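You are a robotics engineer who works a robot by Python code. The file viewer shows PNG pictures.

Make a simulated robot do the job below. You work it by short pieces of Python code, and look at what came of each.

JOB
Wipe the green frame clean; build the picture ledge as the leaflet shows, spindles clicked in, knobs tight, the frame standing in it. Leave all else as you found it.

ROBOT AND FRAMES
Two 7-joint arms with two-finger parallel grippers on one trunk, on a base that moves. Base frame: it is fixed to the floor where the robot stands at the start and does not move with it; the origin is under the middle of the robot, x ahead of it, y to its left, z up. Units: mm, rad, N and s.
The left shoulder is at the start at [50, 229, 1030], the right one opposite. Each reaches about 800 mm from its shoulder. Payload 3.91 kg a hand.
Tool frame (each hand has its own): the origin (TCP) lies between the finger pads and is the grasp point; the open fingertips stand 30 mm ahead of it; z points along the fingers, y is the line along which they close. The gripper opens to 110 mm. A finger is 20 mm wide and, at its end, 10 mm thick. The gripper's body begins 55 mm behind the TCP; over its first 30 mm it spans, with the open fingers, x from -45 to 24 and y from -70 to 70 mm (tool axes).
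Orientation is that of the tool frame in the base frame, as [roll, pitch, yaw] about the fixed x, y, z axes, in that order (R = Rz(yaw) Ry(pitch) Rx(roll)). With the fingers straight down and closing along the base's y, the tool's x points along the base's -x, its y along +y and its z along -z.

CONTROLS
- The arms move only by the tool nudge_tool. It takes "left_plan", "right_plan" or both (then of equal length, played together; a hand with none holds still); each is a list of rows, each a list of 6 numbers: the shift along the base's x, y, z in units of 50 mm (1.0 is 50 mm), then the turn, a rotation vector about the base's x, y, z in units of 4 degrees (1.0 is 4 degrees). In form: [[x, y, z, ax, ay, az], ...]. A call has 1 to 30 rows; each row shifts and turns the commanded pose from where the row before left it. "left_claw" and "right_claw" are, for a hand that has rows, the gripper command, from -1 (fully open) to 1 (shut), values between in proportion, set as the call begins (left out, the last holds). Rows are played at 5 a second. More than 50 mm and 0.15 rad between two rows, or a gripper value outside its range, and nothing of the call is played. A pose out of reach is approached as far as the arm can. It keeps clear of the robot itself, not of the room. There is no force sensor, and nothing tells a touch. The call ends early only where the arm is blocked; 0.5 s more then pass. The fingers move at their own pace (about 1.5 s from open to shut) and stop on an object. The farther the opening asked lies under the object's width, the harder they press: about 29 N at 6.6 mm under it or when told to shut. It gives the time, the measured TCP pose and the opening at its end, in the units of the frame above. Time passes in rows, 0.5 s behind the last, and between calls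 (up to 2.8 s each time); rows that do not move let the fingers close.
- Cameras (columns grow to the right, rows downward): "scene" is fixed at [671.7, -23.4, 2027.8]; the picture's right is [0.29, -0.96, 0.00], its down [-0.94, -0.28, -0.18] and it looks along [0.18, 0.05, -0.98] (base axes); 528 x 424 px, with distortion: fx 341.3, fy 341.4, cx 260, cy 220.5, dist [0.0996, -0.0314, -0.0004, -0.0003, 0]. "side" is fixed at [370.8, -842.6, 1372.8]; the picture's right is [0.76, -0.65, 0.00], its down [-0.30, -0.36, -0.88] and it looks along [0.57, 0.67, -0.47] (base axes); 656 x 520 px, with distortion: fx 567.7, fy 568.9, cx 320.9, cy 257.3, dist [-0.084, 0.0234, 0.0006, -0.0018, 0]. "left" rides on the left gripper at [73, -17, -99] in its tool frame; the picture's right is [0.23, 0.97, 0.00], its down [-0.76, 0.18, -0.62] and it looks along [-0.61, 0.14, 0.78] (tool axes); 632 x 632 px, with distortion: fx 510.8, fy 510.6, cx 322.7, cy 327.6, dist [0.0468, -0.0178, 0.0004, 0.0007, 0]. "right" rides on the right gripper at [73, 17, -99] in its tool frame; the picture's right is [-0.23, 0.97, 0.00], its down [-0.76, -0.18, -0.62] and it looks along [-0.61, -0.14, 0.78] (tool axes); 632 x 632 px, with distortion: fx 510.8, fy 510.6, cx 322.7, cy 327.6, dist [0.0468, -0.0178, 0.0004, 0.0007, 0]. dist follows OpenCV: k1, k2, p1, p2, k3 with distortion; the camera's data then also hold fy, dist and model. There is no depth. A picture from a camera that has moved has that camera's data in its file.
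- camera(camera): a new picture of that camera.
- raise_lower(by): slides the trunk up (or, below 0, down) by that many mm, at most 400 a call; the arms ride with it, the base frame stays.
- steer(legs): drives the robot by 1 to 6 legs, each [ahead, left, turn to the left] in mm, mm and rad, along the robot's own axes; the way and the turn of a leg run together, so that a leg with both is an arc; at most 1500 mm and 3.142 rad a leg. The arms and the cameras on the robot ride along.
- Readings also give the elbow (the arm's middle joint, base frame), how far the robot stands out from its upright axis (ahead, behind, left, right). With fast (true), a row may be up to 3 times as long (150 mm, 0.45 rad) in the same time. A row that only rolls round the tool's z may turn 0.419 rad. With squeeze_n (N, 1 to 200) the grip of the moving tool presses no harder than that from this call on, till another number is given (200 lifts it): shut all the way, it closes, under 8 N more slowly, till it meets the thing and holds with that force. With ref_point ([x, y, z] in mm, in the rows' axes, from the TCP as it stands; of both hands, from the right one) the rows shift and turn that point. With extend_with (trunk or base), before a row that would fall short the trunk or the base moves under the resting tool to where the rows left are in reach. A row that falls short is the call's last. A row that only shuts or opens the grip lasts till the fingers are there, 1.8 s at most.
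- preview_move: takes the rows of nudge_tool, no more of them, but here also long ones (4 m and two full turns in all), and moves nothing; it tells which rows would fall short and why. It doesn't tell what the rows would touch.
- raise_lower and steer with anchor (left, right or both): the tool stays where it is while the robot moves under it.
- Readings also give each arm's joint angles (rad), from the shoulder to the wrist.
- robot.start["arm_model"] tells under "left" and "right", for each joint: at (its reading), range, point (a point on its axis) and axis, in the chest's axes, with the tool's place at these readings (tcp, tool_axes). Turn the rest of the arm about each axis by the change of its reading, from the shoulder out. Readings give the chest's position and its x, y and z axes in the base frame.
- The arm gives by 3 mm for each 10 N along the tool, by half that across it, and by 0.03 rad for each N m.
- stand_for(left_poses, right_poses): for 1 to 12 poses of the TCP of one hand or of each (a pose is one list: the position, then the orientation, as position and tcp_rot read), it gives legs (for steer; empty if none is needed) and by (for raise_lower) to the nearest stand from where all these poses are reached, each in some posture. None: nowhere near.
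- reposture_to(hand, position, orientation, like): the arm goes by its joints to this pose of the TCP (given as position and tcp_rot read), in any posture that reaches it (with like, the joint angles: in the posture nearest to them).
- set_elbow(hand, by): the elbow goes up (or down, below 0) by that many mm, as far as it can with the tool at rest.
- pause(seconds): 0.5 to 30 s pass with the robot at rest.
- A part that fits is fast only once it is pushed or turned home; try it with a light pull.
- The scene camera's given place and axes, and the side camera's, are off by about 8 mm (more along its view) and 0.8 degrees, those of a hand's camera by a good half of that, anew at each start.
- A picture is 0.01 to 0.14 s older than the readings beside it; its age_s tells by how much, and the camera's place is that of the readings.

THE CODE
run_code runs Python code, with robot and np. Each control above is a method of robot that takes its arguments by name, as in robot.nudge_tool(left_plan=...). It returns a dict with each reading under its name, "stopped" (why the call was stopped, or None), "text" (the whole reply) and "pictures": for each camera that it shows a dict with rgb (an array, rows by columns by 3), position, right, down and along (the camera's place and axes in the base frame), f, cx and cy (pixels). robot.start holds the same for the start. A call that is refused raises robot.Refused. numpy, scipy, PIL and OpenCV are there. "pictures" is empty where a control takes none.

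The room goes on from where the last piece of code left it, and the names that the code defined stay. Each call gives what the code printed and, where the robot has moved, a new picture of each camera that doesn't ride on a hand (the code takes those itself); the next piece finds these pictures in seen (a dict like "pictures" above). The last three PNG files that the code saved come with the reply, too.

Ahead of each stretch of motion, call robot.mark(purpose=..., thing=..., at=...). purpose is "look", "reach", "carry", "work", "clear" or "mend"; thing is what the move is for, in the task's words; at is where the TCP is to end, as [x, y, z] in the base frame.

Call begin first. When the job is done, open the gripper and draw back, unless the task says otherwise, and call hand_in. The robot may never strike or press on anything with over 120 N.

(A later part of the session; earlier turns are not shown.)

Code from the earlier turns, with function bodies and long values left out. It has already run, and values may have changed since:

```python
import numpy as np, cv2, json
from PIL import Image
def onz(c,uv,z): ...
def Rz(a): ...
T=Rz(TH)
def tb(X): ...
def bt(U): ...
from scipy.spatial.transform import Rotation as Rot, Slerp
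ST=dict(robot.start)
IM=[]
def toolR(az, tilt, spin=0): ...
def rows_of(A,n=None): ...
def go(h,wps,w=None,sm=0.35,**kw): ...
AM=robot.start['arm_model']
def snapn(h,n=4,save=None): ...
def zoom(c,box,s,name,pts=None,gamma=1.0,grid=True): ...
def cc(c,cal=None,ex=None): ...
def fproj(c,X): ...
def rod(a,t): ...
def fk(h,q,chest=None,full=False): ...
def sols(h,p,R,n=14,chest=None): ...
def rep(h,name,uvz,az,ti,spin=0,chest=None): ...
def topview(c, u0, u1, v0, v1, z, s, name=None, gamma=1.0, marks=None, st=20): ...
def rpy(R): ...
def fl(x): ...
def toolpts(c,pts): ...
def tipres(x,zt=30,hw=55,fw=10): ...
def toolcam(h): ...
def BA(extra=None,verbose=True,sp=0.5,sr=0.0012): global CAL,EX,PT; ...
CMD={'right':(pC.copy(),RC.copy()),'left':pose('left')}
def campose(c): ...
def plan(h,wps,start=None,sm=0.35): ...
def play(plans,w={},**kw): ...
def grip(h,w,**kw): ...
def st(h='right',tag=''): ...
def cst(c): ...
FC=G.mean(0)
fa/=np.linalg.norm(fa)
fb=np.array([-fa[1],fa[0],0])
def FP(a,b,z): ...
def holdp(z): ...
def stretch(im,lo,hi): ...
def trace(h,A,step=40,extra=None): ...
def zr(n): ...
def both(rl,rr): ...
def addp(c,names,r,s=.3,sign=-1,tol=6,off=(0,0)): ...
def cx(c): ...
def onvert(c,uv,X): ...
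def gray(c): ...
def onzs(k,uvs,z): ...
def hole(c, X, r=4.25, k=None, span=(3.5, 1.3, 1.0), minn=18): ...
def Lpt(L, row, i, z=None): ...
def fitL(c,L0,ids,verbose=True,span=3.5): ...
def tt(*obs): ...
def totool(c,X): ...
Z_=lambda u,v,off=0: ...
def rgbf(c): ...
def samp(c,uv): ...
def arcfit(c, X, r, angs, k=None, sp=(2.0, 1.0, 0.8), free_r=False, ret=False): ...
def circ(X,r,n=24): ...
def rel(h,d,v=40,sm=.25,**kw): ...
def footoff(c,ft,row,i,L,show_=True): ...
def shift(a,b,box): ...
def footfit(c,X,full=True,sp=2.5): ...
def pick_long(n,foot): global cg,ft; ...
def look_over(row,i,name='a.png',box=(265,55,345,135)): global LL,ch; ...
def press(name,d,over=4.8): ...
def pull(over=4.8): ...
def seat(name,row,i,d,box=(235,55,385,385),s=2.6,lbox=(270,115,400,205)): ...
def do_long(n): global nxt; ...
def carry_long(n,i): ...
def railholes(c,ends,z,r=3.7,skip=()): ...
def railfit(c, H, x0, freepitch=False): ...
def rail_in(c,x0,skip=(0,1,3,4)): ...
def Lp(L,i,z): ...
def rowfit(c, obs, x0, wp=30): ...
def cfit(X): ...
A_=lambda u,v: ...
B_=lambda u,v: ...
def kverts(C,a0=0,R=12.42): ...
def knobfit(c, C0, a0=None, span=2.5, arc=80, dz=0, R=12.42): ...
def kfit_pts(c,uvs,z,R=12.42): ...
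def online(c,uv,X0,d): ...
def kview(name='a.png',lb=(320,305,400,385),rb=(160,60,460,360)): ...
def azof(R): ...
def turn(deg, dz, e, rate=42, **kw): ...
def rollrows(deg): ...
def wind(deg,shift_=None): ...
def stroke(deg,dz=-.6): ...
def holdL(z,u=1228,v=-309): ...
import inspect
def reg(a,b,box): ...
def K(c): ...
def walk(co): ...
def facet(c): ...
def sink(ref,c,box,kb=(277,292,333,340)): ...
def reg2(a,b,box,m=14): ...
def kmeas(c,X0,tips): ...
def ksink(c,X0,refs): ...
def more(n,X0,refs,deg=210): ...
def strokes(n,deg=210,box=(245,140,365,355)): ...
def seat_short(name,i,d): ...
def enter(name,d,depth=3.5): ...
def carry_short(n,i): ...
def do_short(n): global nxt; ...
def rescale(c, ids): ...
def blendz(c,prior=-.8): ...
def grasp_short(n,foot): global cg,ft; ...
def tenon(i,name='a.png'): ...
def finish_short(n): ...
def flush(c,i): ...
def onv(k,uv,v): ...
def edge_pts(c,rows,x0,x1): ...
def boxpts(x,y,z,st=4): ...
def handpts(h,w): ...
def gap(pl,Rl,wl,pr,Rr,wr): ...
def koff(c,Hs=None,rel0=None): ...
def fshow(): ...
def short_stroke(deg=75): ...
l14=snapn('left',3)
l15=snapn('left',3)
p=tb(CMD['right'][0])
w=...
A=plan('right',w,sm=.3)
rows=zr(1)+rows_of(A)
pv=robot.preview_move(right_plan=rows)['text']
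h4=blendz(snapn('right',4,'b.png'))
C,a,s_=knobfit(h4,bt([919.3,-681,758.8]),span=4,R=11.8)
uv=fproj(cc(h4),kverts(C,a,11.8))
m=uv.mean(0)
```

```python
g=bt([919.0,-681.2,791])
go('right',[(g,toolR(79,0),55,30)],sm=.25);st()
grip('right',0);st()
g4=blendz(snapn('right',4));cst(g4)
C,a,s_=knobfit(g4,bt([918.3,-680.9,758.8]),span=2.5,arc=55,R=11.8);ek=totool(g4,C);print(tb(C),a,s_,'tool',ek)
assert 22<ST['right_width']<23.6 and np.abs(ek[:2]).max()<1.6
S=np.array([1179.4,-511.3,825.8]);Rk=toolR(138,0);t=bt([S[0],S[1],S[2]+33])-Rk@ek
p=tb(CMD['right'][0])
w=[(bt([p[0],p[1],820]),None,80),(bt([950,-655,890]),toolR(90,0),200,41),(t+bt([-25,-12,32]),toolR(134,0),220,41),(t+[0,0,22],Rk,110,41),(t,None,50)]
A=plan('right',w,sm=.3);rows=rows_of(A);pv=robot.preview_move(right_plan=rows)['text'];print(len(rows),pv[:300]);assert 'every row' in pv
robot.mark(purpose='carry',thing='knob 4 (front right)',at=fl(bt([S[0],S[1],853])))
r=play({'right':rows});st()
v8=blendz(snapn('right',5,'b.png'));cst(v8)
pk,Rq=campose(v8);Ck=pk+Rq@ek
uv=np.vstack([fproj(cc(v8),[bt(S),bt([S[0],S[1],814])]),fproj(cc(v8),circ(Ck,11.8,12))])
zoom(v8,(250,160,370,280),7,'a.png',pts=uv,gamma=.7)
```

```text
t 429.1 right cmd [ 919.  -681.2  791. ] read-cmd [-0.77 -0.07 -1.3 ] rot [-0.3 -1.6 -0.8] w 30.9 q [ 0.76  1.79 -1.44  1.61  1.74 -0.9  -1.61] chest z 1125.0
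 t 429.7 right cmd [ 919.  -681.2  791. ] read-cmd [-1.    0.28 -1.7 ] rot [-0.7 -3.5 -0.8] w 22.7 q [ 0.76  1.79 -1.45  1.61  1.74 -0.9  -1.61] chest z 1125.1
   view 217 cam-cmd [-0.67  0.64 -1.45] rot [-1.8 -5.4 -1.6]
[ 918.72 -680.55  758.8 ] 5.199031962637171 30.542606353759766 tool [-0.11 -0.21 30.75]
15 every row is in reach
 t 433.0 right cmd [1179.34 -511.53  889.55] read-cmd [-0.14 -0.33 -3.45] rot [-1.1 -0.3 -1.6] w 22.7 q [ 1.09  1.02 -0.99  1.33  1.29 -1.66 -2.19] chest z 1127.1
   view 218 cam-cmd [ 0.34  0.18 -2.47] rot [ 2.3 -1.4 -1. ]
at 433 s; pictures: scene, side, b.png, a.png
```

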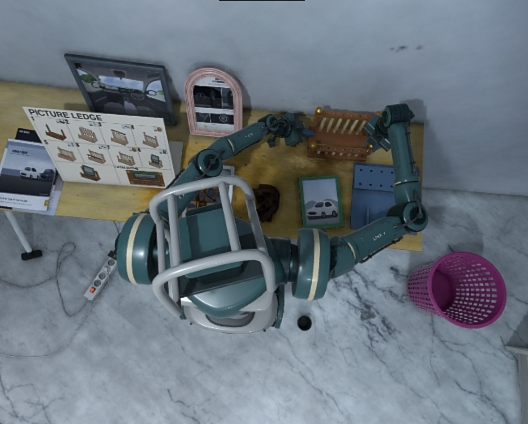

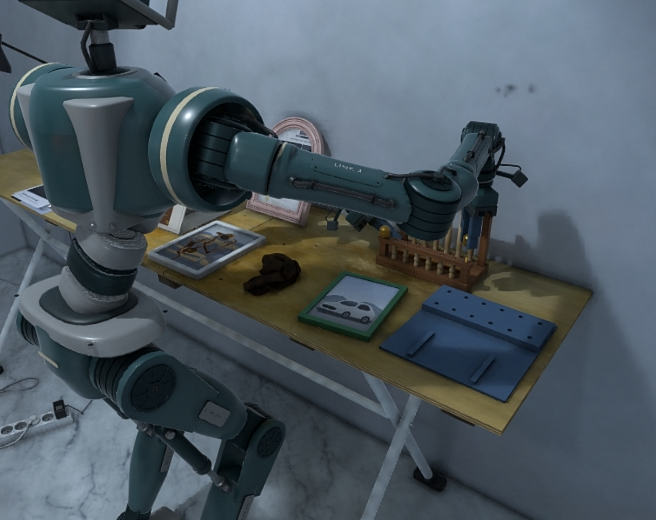

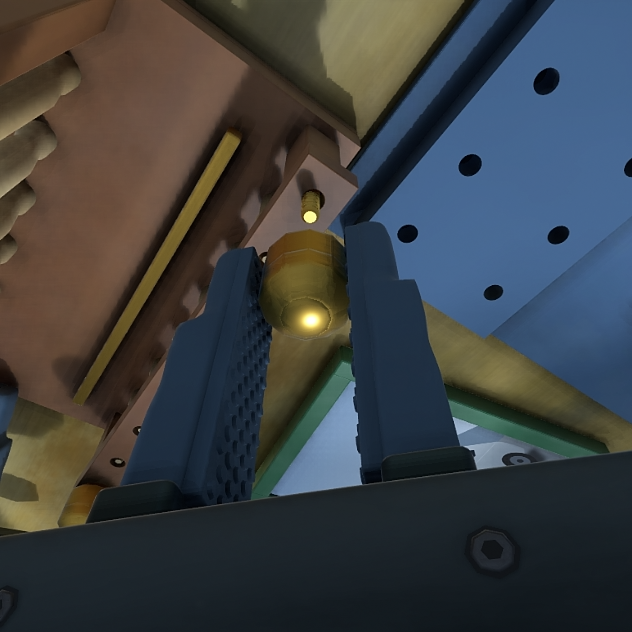

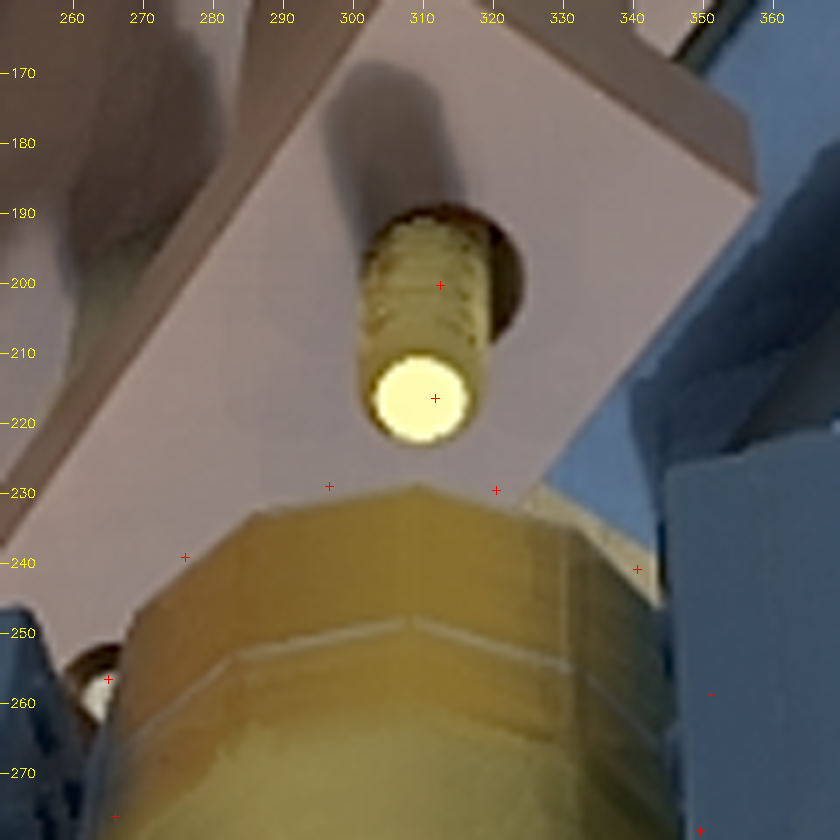

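```python
k=cc(v8)
St=arcfit(v8,onz(k,(309.6,216.5),825.8),1.95,np.linspace(-180,170,36),free_r=True,sp=(.7,.6,.5))[0]
C_,a_,s_=knobfit(v8,Ck,span=1,arc=55,R=11.8);ek=totool(v8,C_);d=tb(St-C_);print('stud',tb(St),'knob',tb(C_),ek,'needed',d)
assert np.abs(d[:2]).max()<1.6
p=CMD['right'][0];dz=d[2]+4.3-3.0-1.0
go('right',[(p+bt([d[0],d[1],-8]),None,25),(p+bt([d[0],d[1],dz+6]),None,35),(p+bt([d[0],d[1],dz]),None,12)],sm=.2);st()
v9=snapn('right',4,'b.png');cst(v9)
zc=(v9['tcp'][2]+campose(v9)[0][2])/2;print('defl',zc-CMD['right'][0][2],'collar below tip',825.8-(zc-ek[2]-4.3))
zoom(v9,(230,180,390,350),5,'a.png',gamma=.7)
```

```text
stud [1179.89 -510.86  825.8 ] knob [1179.55 -510.84  856.33] [-0.42 -0.2  30.75] needed [  0.34  -0.02 -30.53]
 t 434.9 right cmd [1179.68 -511.55  859.32] read-cmd [-0.77  0.77 -2.12] rot [-0.2 -2.6 -1.6] w 22.7 q [ 1.03  1.01 -1.    1.31  1.28 -1.59 -2.19] chest z 1127.1
   view 219 cam-cmd [ 0.26  0.07 -2.75] rot [-0.6 -4.4 -3.7]
defl -2.4354069953584485 collar below tip 3.963592606469547
at 435 s; pictures: scene, side, b.png, a.png
```

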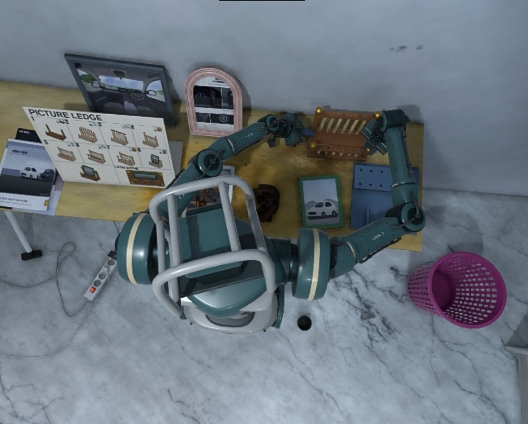

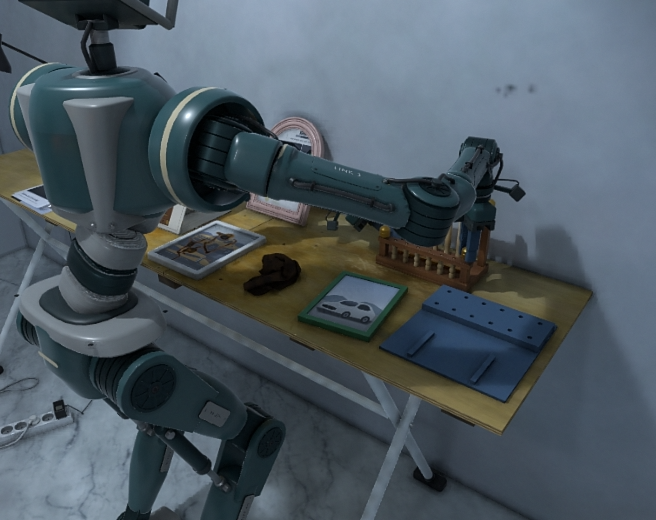

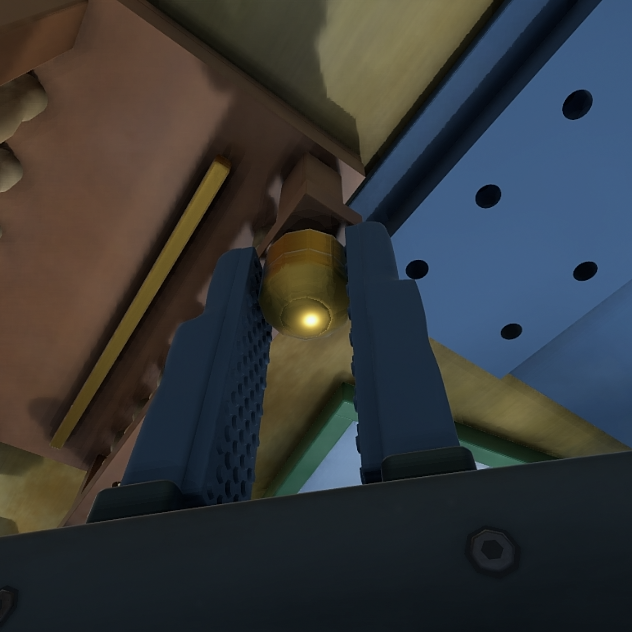

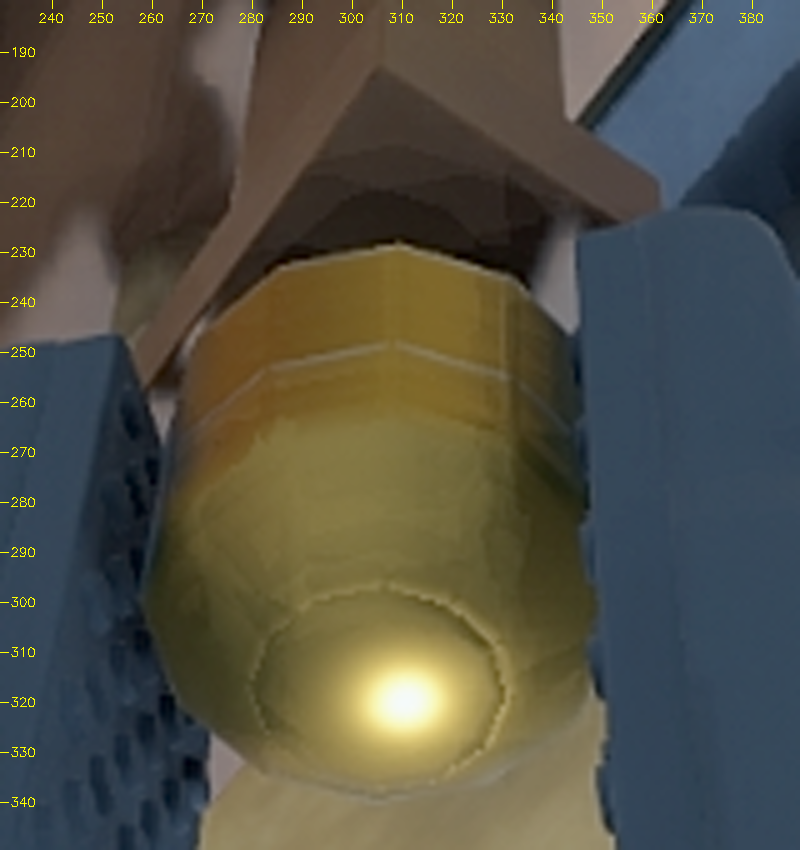

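```python
rows=[[0,0,-3/50,0,0,0],[0,0,-2.7/50,0,0,0]]+rollrows(-256)
pv=robot.preview_move(right_plan=rows)['text'];print(pv[:300]);assert 'every row' in pv
robot.mark(purpose='work',thing='knob 4 (front right)',at=fl(CMD['right'][0]+[0,0,-5.7]))
play({'right':rows});st();st('left')
s1=snapn('right',4,'b.png');cst(s1);SS=[s1]
zc=(s1['tcp'][2]+campose(s1)[0][2])/2;print('collar above rail',zc-ek[2]-4.3-814)
```

```text
every row is in reach
 t 438.1 right cmd [1179.68 -511.55  853.62] read-cmd [-1.15  0.44 -1.02] rot [-2.4  1.9  1.3] w 22.7 q [ 0.87  0.93 -0.7   1.3   1.11 -1.71  2.22] chest z 1124.6
 t 438.1 left cmd [1241.51 -288.13  789.84] read-cmd [2.2  0.03 6.26] rot [-13.4  -3.9   5. ] w 0.0 q [ 1.29 -0.35 -2.21  0.42 -0.09  0.5   1.78] chest z 1124.6
   view 220 cam-cmd [-1.94  0.7  -0.42] rot [3.5 4.1 1.3]
collar above rail 3.8528072081651317
at 438 s; pictures: scene, side, b.png
```

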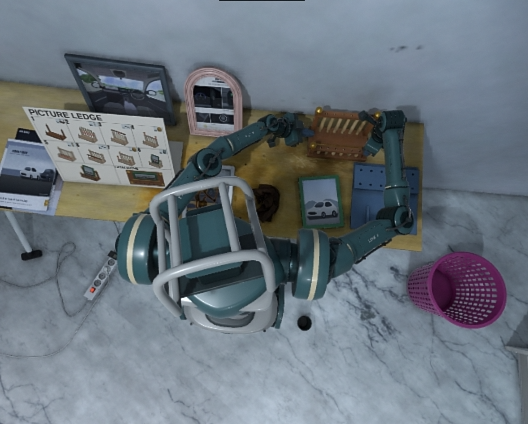

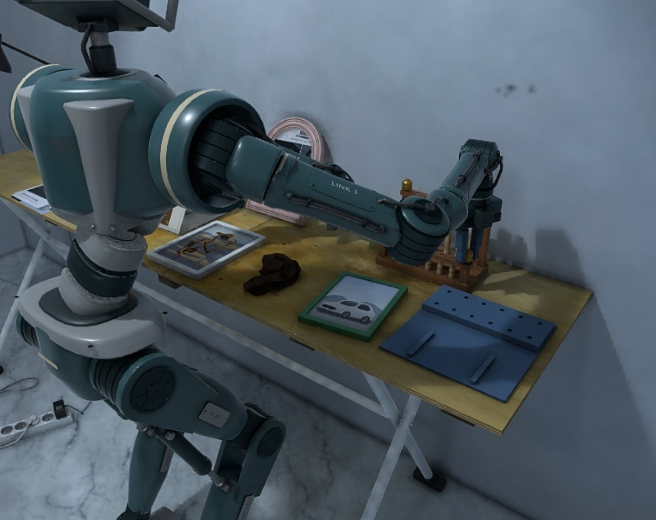

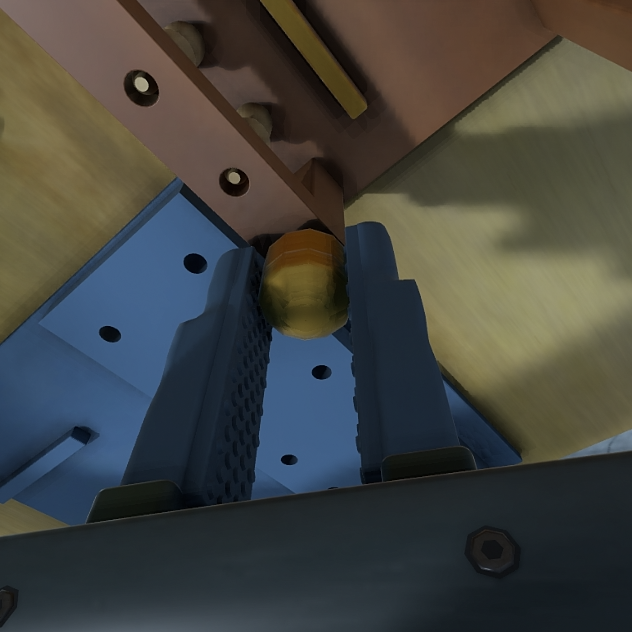

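```python
for j in range(5):
    wind(255,[0,0,-.8] if j==0 else [0,0,.4]);stroke(255,-.6);st();SS.append(snapn('right',3))
st('left')
Image.fromarray(np.hstack([zoom(c,(215,160,365,350),2.1,None,gamma=.65,grid=False) for c in SS])).save('a.png');fshow()
Image.fromarray(np.hstack([zoom(c,(215,160,365,350),2.1,None,gamma=.65,grid=False) for c in SS])).save('b.png')
```

```text
t 445.5 right cmd [1179.68 -511.55  852.22] read-cmd [-1.11 -0.39 -1.02] rot [ 3.5  2.2 -1.7] w 23.1 q [ 0.87  0.93 -0.7   1.3   1.11 -1.71  2.22] chest z 1124.7
 t 453.0 right cmd [1179.68 -511.55  852.02] read-cmd [ 0.3   0.04 -2.32] rot [-2.9  0.9 -7.7] w 22.4 q [ 0.87  0.93 -0.71  1.3   1.11 -1.71  2.23] chest z 1124.1
 t 460.3 right cmd [1179.68 -511.55  851.82] read-cmd [ 0.83 -0.38 -3.02] rot [ 1.5 -1.5  0.3] w 22.7 q [ 0.86  0.92 -0.69  1.3   1.1  -1.71  2.22] chest z 1125.5
 t 467.5 right cmd [1179.68 -511.55  851.62] read-cmd [-0.13  0.43 -2.32] rot [-2.4  1.9  4.3] w 23.2 q [ 0.87  0.92 -0.7   1.3   1.11 -1.71  2.22] chest z 1125.3
 t 474.6 right cmd [1179.68 -511.55  851.42] read-cmd [-1.66 -0.07 -1.32] rot [-2.9  0.9  5.3] w 23.0 q [ 0.88  0.94 -0.73  1.3   1.13 -1.7   2.22] chest z 1122.2
 t 474.6 left cmd [1241.51 -288.13  789.84] read-cmd [ 2.04 -0.24  6.26] rot [-10.5  -3.1   3. ] w 0.0 q [ 1.3  -0.35 -2.21  0.43 -0.09  0.49  1.78] chest z 1122.2
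at 475 s; pictures: scene, side, a.png, b.png
```

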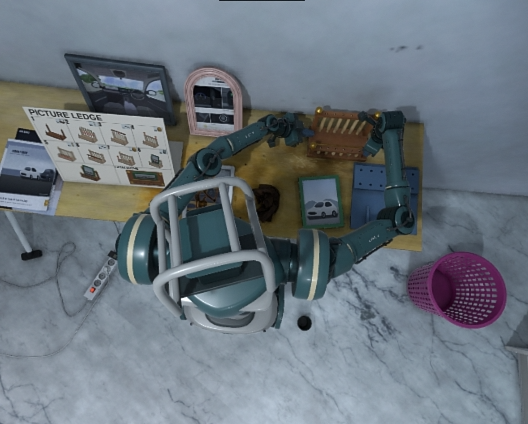

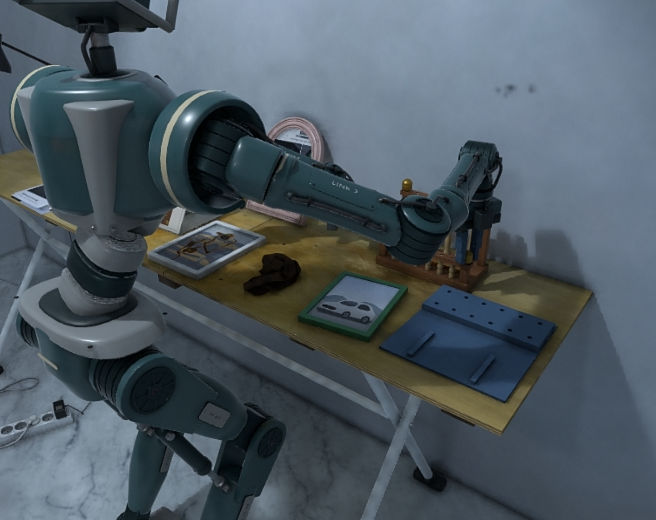

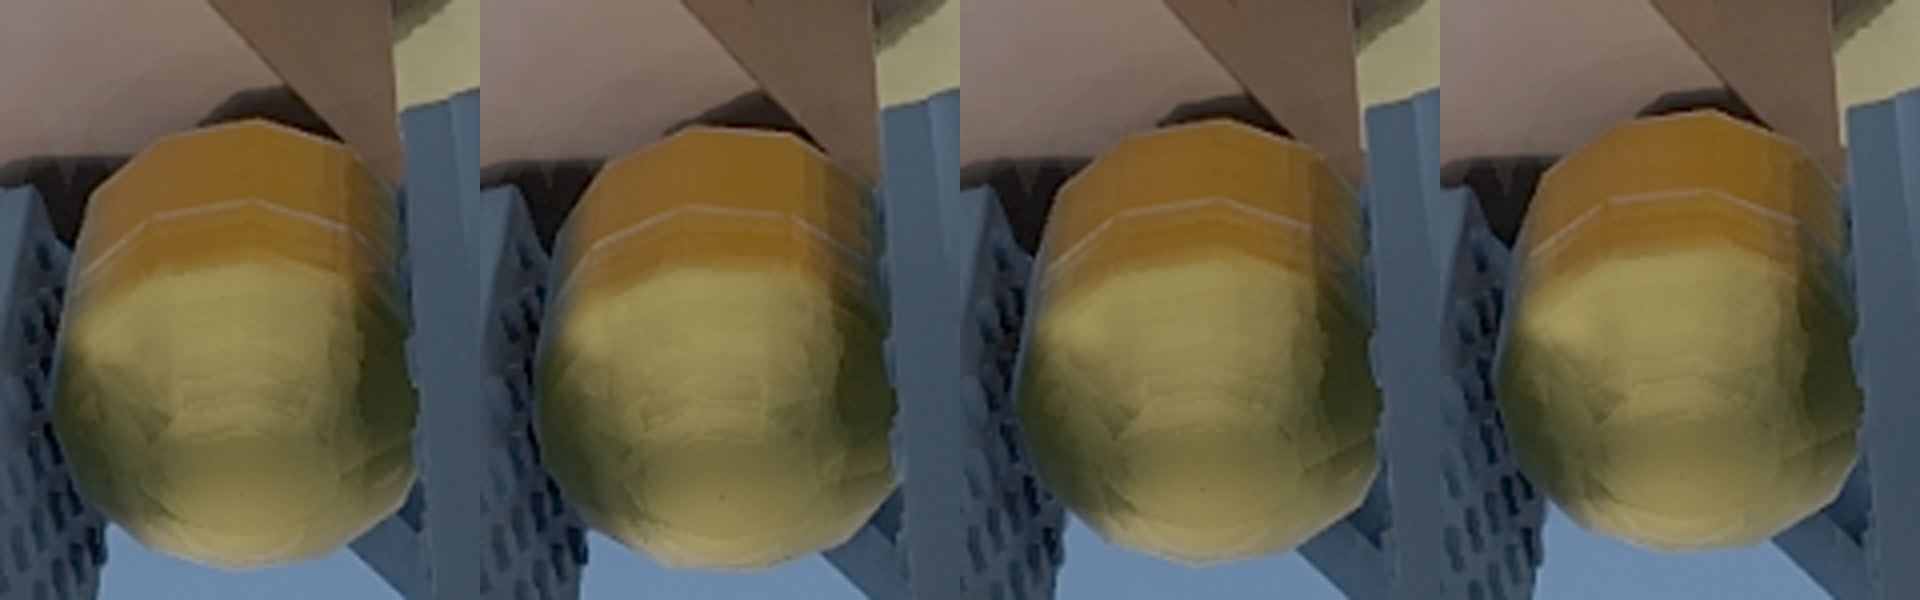

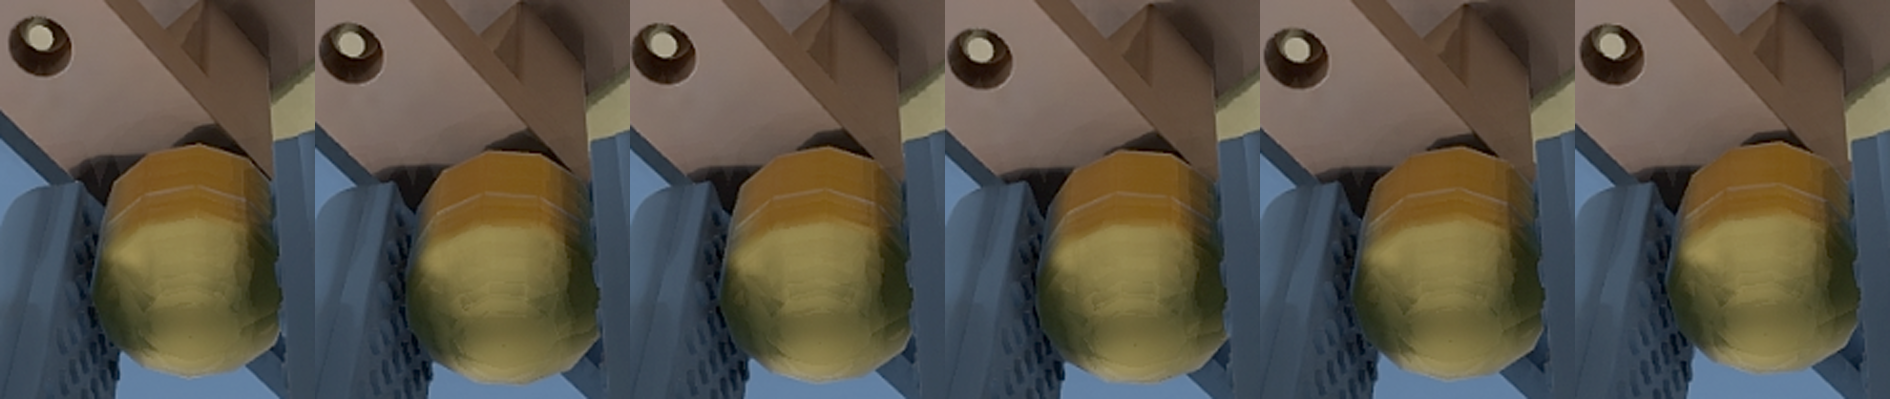

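```python
short_stroke(45);st('left');SS=SS[-3:];fshow()
```

```text
t 478.4 right cmd [1179.68 -511.55  851.42] read-cmd [-0.64  0.43 -2.52] rot [ 2.8 -1.   5.3] w 23.1 q [ 0.88  0.94 -0.73  1.3   1.13 -1.7   2.22] chest z 1122.7
 t 478.4 left cmd [1241.51 -288.13  789.84] read-cmd [ 2.08 -0.05  6.26] rot [-10.5  -3.1   3. ] w 0.0 q [ 1.29 -0.35 -2.21  0.43 -0.09  0.49  1.78] chest z 1122.7
at 478 s; pictures: scene, side, a.png
```

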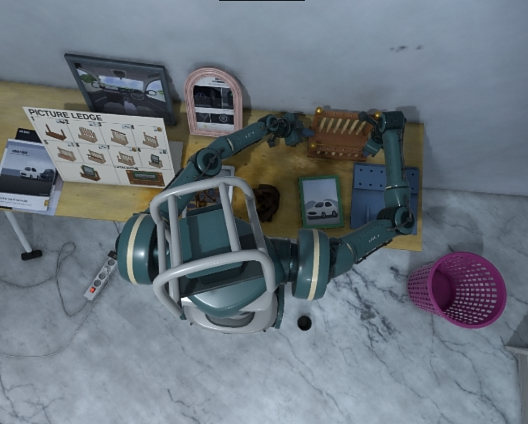

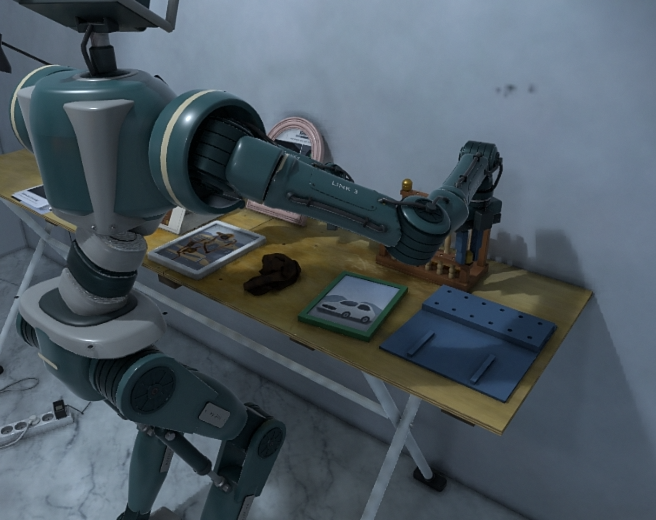

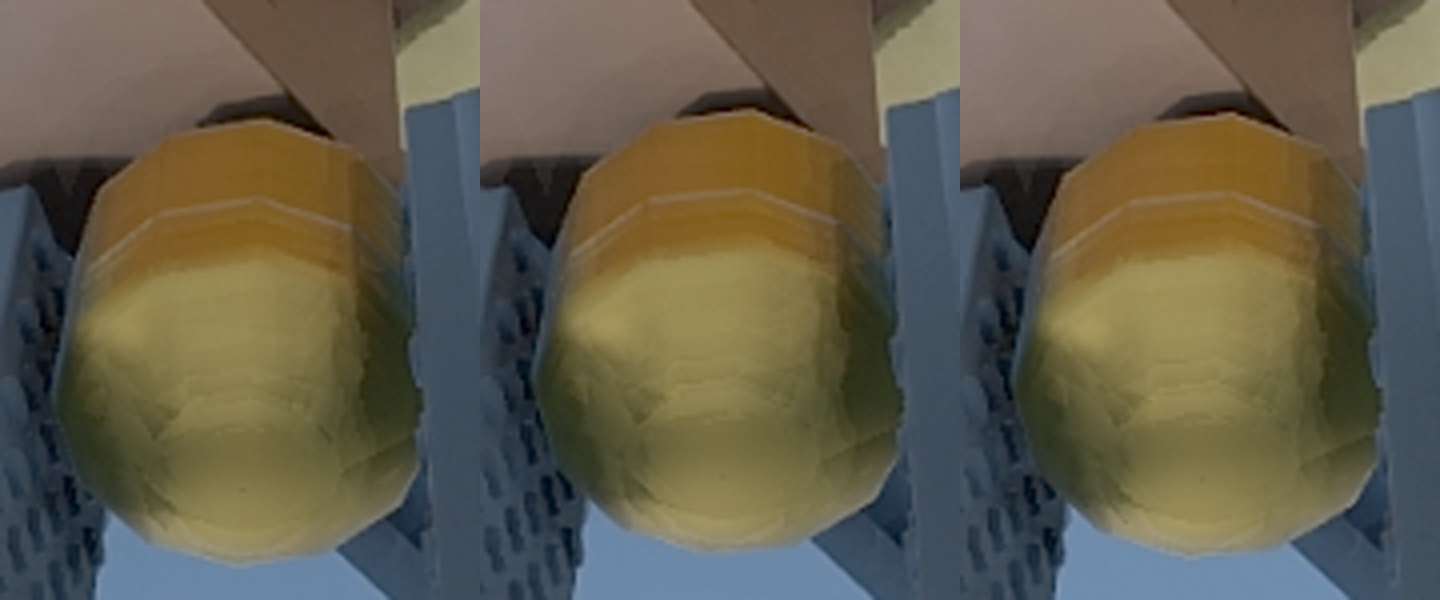

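```python
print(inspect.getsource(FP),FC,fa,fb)
cand=[]
for c in IM:
    if c['cam'] in('right','left') and 'tcp' in c:
        for nm,(a,b) in dict(top=(94,0),bot=(-94,0),left=(0,69),right=(0,-69),tr=(94,-69),tl=(94,69)).items():
            X=FP(a,b,762);k=cc(c);dep=(X-k['position'])@k['along']
            if dep<40: continue
            uv=fproj(k,X)[0];d=np.linalg.norm(X-k['position'])
            if 20<uv[0]<612 and 20<uv[1]<(430 if c['cam']=='right' else 340) and d<215: cand.append((c['id'],c['cam'],nm,uv.round().tolist(),round(d),round(np.degrees(np.arcsin((k['position'][2]-762)/d)))))
for x in cand[:60]: print(x)
```

```text
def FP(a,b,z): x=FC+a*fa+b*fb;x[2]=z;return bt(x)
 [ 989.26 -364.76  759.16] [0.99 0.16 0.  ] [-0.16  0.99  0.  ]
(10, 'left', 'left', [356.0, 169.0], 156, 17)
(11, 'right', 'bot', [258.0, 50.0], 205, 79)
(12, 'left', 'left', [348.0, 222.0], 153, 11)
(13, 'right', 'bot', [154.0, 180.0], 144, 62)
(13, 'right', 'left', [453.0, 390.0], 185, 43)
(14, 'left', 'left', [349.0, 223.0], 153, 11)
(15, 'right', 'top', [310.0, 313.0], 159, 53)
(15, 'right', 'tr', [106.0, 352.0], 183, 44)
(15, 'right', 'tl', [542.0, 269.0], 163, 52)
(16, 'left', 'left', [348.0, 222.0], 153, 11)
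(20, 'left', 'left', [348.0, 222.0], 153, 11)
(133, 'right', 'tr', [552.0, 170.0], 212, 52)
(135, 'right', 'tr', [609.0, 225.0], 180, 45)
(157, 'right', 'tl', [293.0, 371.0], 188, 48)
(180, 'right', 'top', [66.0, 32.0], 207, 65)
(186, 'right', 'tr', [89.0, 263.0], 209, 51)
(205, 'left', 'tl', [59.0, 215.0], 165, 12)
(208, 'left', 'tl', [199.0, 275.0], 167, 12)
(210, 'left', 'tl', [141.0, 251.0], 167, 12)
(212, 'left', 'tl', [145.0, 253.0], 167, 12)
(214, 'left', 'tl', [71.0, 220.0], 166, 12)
at 478 s; pictures: none, as the robot has not moved
```

```python
Image.fromarray(np.hstack([cv2.resize(IM[j]['rgb'],(632,632)) for j in (13,15,157)])).save('a.png')
Image.fromarray(np.hstack([zoom(IM[186],(0,190,140,330),6,None,gamma=.7),zoom(IM[133],(492,70,632,210),6,None,gamma=.7)])).save('b.png')
Image.fromarray(np.hstack([zoom(IM[12],(200,120,480,300),3.3,None,gamma=.7),zoom(IM[10],(200,80,480,260),3.3,None,gamma=.7)])).save('c.png')
```

```text
at 478 s; pictures: a.png, b.png, c.png
```

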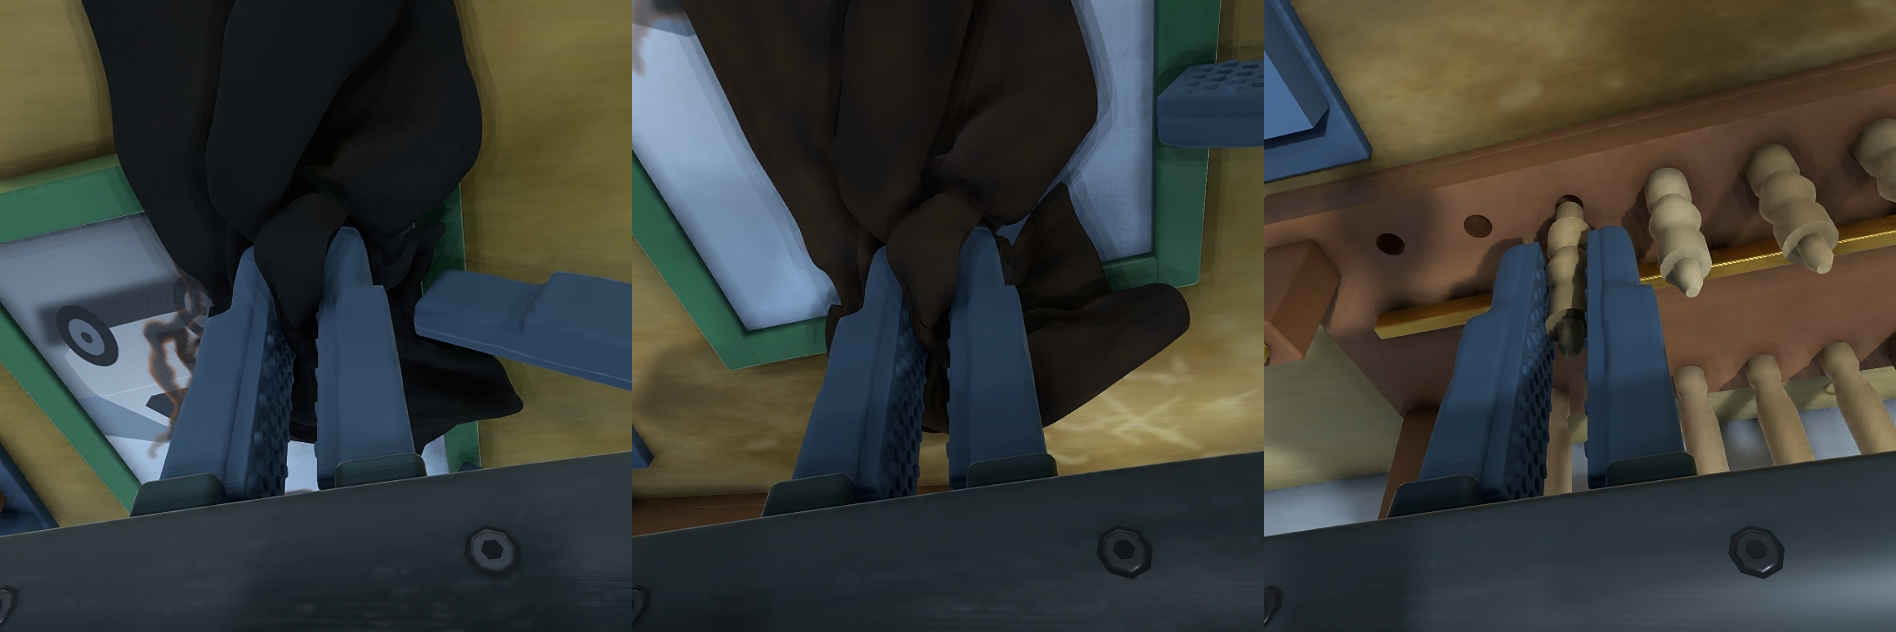

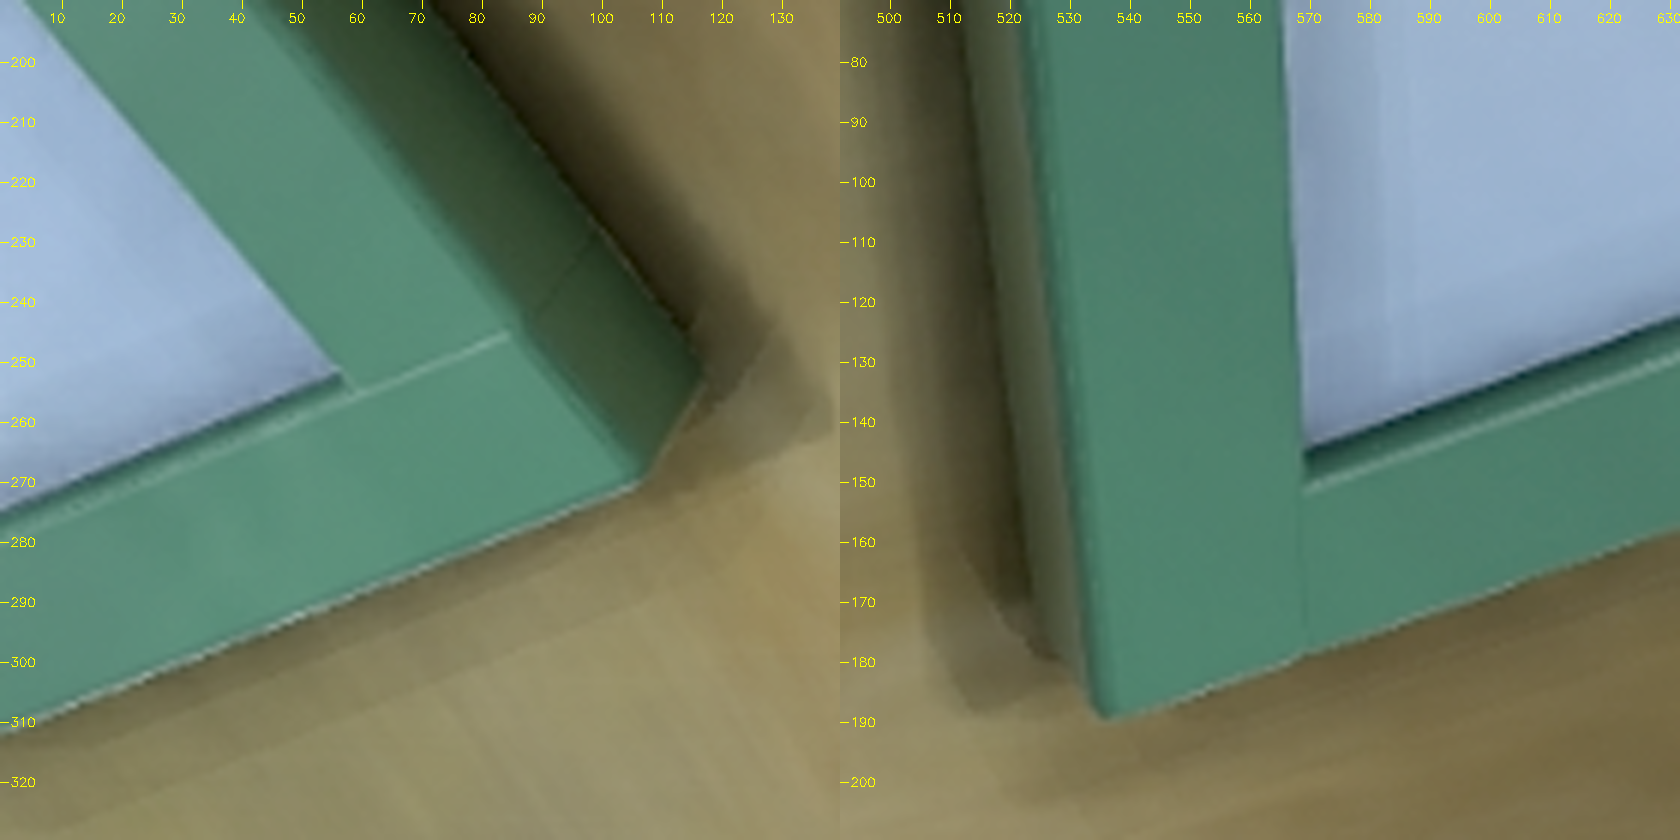

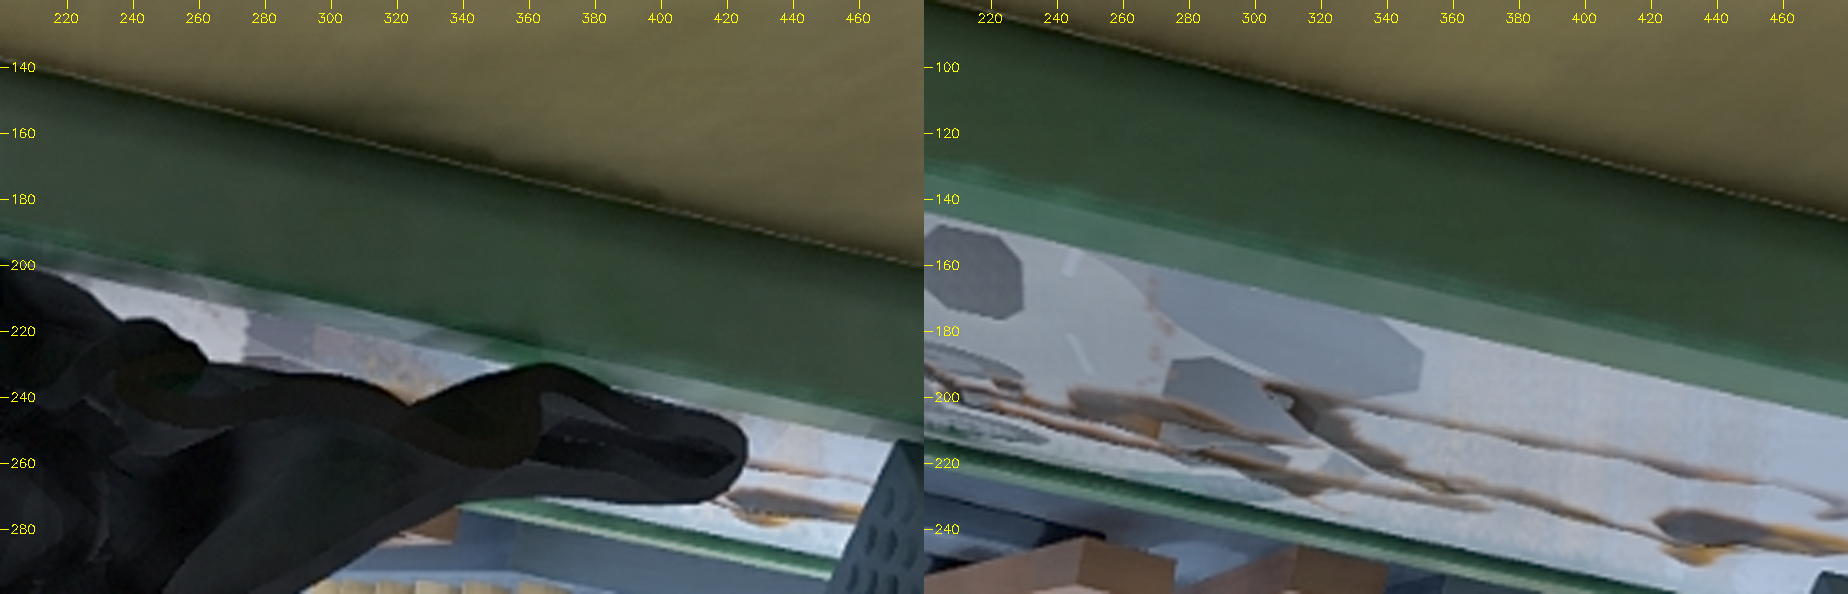

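```python
print(np.array(AM['right']['range']))
def Fpose(u,v,z,th,psi):
    # foot (back bottom edge, middle) in table coords; th raised from flat, psi heading; returns origin and axes (a,b,n) in the base frame
    return bt([u,v,z]),T@Rz(np.radians(psi))@Rot.from_euler('y',-th,degrees=True).as_matrix()
GP=np.array([193.75,0,43.2]);GR=np.array([[0,1,0],[1,0,0],[0,0,-1.]])
def Ftool(*a):
    o,R=Fpose(*a);return o+R@GP,R@GR
F0=FC[:2]-100*fa[:2];psi0=np.degrees(np.arctan2(fa[1],fa[0]));print(F0,psi0)
def raise_wp(th):
    s=200*(1-np.cos(np.radians(th)))+25*th/70
    return (F0[0]+s*fa[0],F0[1]+s*fa[1]-12*(th/70)**2,748.5,th,psi0-4*(th/70)**2)
W=[raise_wp(t) for t in range(0,71,10)]+[(1100,-385,800,84,2),(1150,-405,858,88,0),(1228,-411.3,858,88,0),(1228,-411.3,767.8,88,0),(1228,-411.3,767.8,76,0)]
p=tb(CMD['right'][0]);p0,R0=Ftool(*W[0]);print(tb(p0),azof(R0))
w0=[(bt([p[0],p[1],p[2]+1]),None,2.5),(bt([p[0],p[1],888]),None,100),(bt([1135,-455,885]),toolR(-105,0),180,41),(p0+[0,0,60],R0,200,41),(p0+[0,0,28],None,80)]
A=plan('right',w0+[(p0,None,80)]+[Ftool(*x)+(150,35) for x in W[1:]],sm=.3);trace('right',A,55)
print(robot.preview_move(right_plan=rows_of(A,30))['text'][:500])
```

```text
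[[-1.15  2.97]
 [-0.4   2.57]
 [-2.57  2.57]
 [ 0.03  2.51]
 [-2.86  2.86]
 [-2.01  2.01]
 [-3.    3.  ]]
[ 890.54 -380.71] 9.17931915254021
[1081.81 -349.81  791.7 ] -80.82068084745978
[1180. -512.  851.] [ 0.88  0.93 -0.73  1.3   1.12 -1.7   2.22] 0.0 elb [ 882. -543. 1011.] wr [1180. -512. 1041.] cam [1224. -428.  959.]
[1180. -512.  856.] [ 0.89  0.94 -0.72  1.3   1.13 -1.71  2.23] 0.0 elb [ 883. -543. 1012.] wr [1180. -512. 1046.] cam [1224. -428.  964.]
[1158. -485.  887.] [ 0.88  0.99 -0.7   1.49  1.18 -1.79  2.25] 0.0 elb [ 871. -553. 1019.] wr [1158. -485. 1077.] cam [1194. -396.  995.]
[1106. -398.  867.] [ 0.76  1.   -0.74  1.84  1.21 -1.77  2.23] 0.0 elb [ 856. -556. 1005.] wr [1106. -398. 1057.] cam [1109. -303.  975.]
[1082. -350.  830.] [ 0.7   0.95 -0.82  1.94  1.13 -1.72  2.18] 0.0 elb [ 856. -545.  985.] wr [1082. -350. 1021.] cam [1067. -256.  938.]
[1081. -350.  801.] [ 0.63  0.96 -0.84  1.94  1.06 -1.61  2.18] 0.0 elb [ 844. -547.  978.] wr [1072. -352.  991.] cam [1061. -257.  909.]
[1075. -353.  858.] [ 0.53  1.17 -0.72  2.23  0.96 -1.38  2.31] 0.0 elb [ 801. -582. 1017.] wr [1007. -364. 1036.] cam [1021. -265.  959.]
[1070. -358.  906.] [ 0.36  1.42 -0.62  2.43  0.72 -1.06  2.54] 0.0 elb [ 757. -606. 1074.] wr [ 949. -375. 1051.] cam [ 988. -274.  988.]
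[1070. -363.  936.] [-0.57  1.48  0.16  2.49  0.19 -0.82  2.88] 10.9 elb [ 725. -610. 1092.] wr [ 917. -387. 1030.] cam [ 967. -279.  992.]
[1074. -377.  974.] [-0.66  1.22  0.22  2.49 -0.28 -0.72  2.98] 13.7 elb [ 674. -594. 1030.] wr [ 899. -396. 1006.] cam [ 963. -288.  997.]
[1106. -401. 1040.] [-0.56  1.24  0.34  2.49 -0.21 -0.76  2.98] 2.0 elb [ 688. -597. 1034.] wr [ 918. -403. 1049.] cam [ 997. -306. 1046.]
[1178. -410. 1052.] [ 0.13  1.27 -0.24  2.27 -0.12 -0.75  2.93] 0.0 elb [ 753. -596. 1030.] wr [ 988. -410. 1059.] cam [1070. -315. 1056.]
[1192. -411.  984.] [ 0.05  1.09 -0.29  2.14 -0.35 -0.64  2.96] 0.0 elb [ 749. -574.  976.] wr [1002. -411.  991.] cam [1084. -316.  988.]
[1231. -411.  966.] [ 0.4   1.12 -0.56  2.01  0.04 -0.71  2.73] 0.0 elb [ 795. -575.  996.] wr [1046. -411. 1010.] cam [1126. -316.  991.]
[1233. -411.  966.] [ 0.42  1.12 -0.57  2.01  0.06 -0.71  2.71] 0.0 elb [ 797. -575.  997.] wr [1049. -411. 1012.] cam [1128. -316.  992.]
right hand would fall short: row 18, 19, 20, 21, 22, 23, 24, 25, 26, 27, 28, 29, 30 (row 18: joint 4 at its end (1 is at the shoulder); short by 5.0 mm and 0.052 rad; another posture of the arm reaches the last pose; with extend_with the robot looks for a place from which the rows are in reach)
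at 478 s; pictures: scene, side
```

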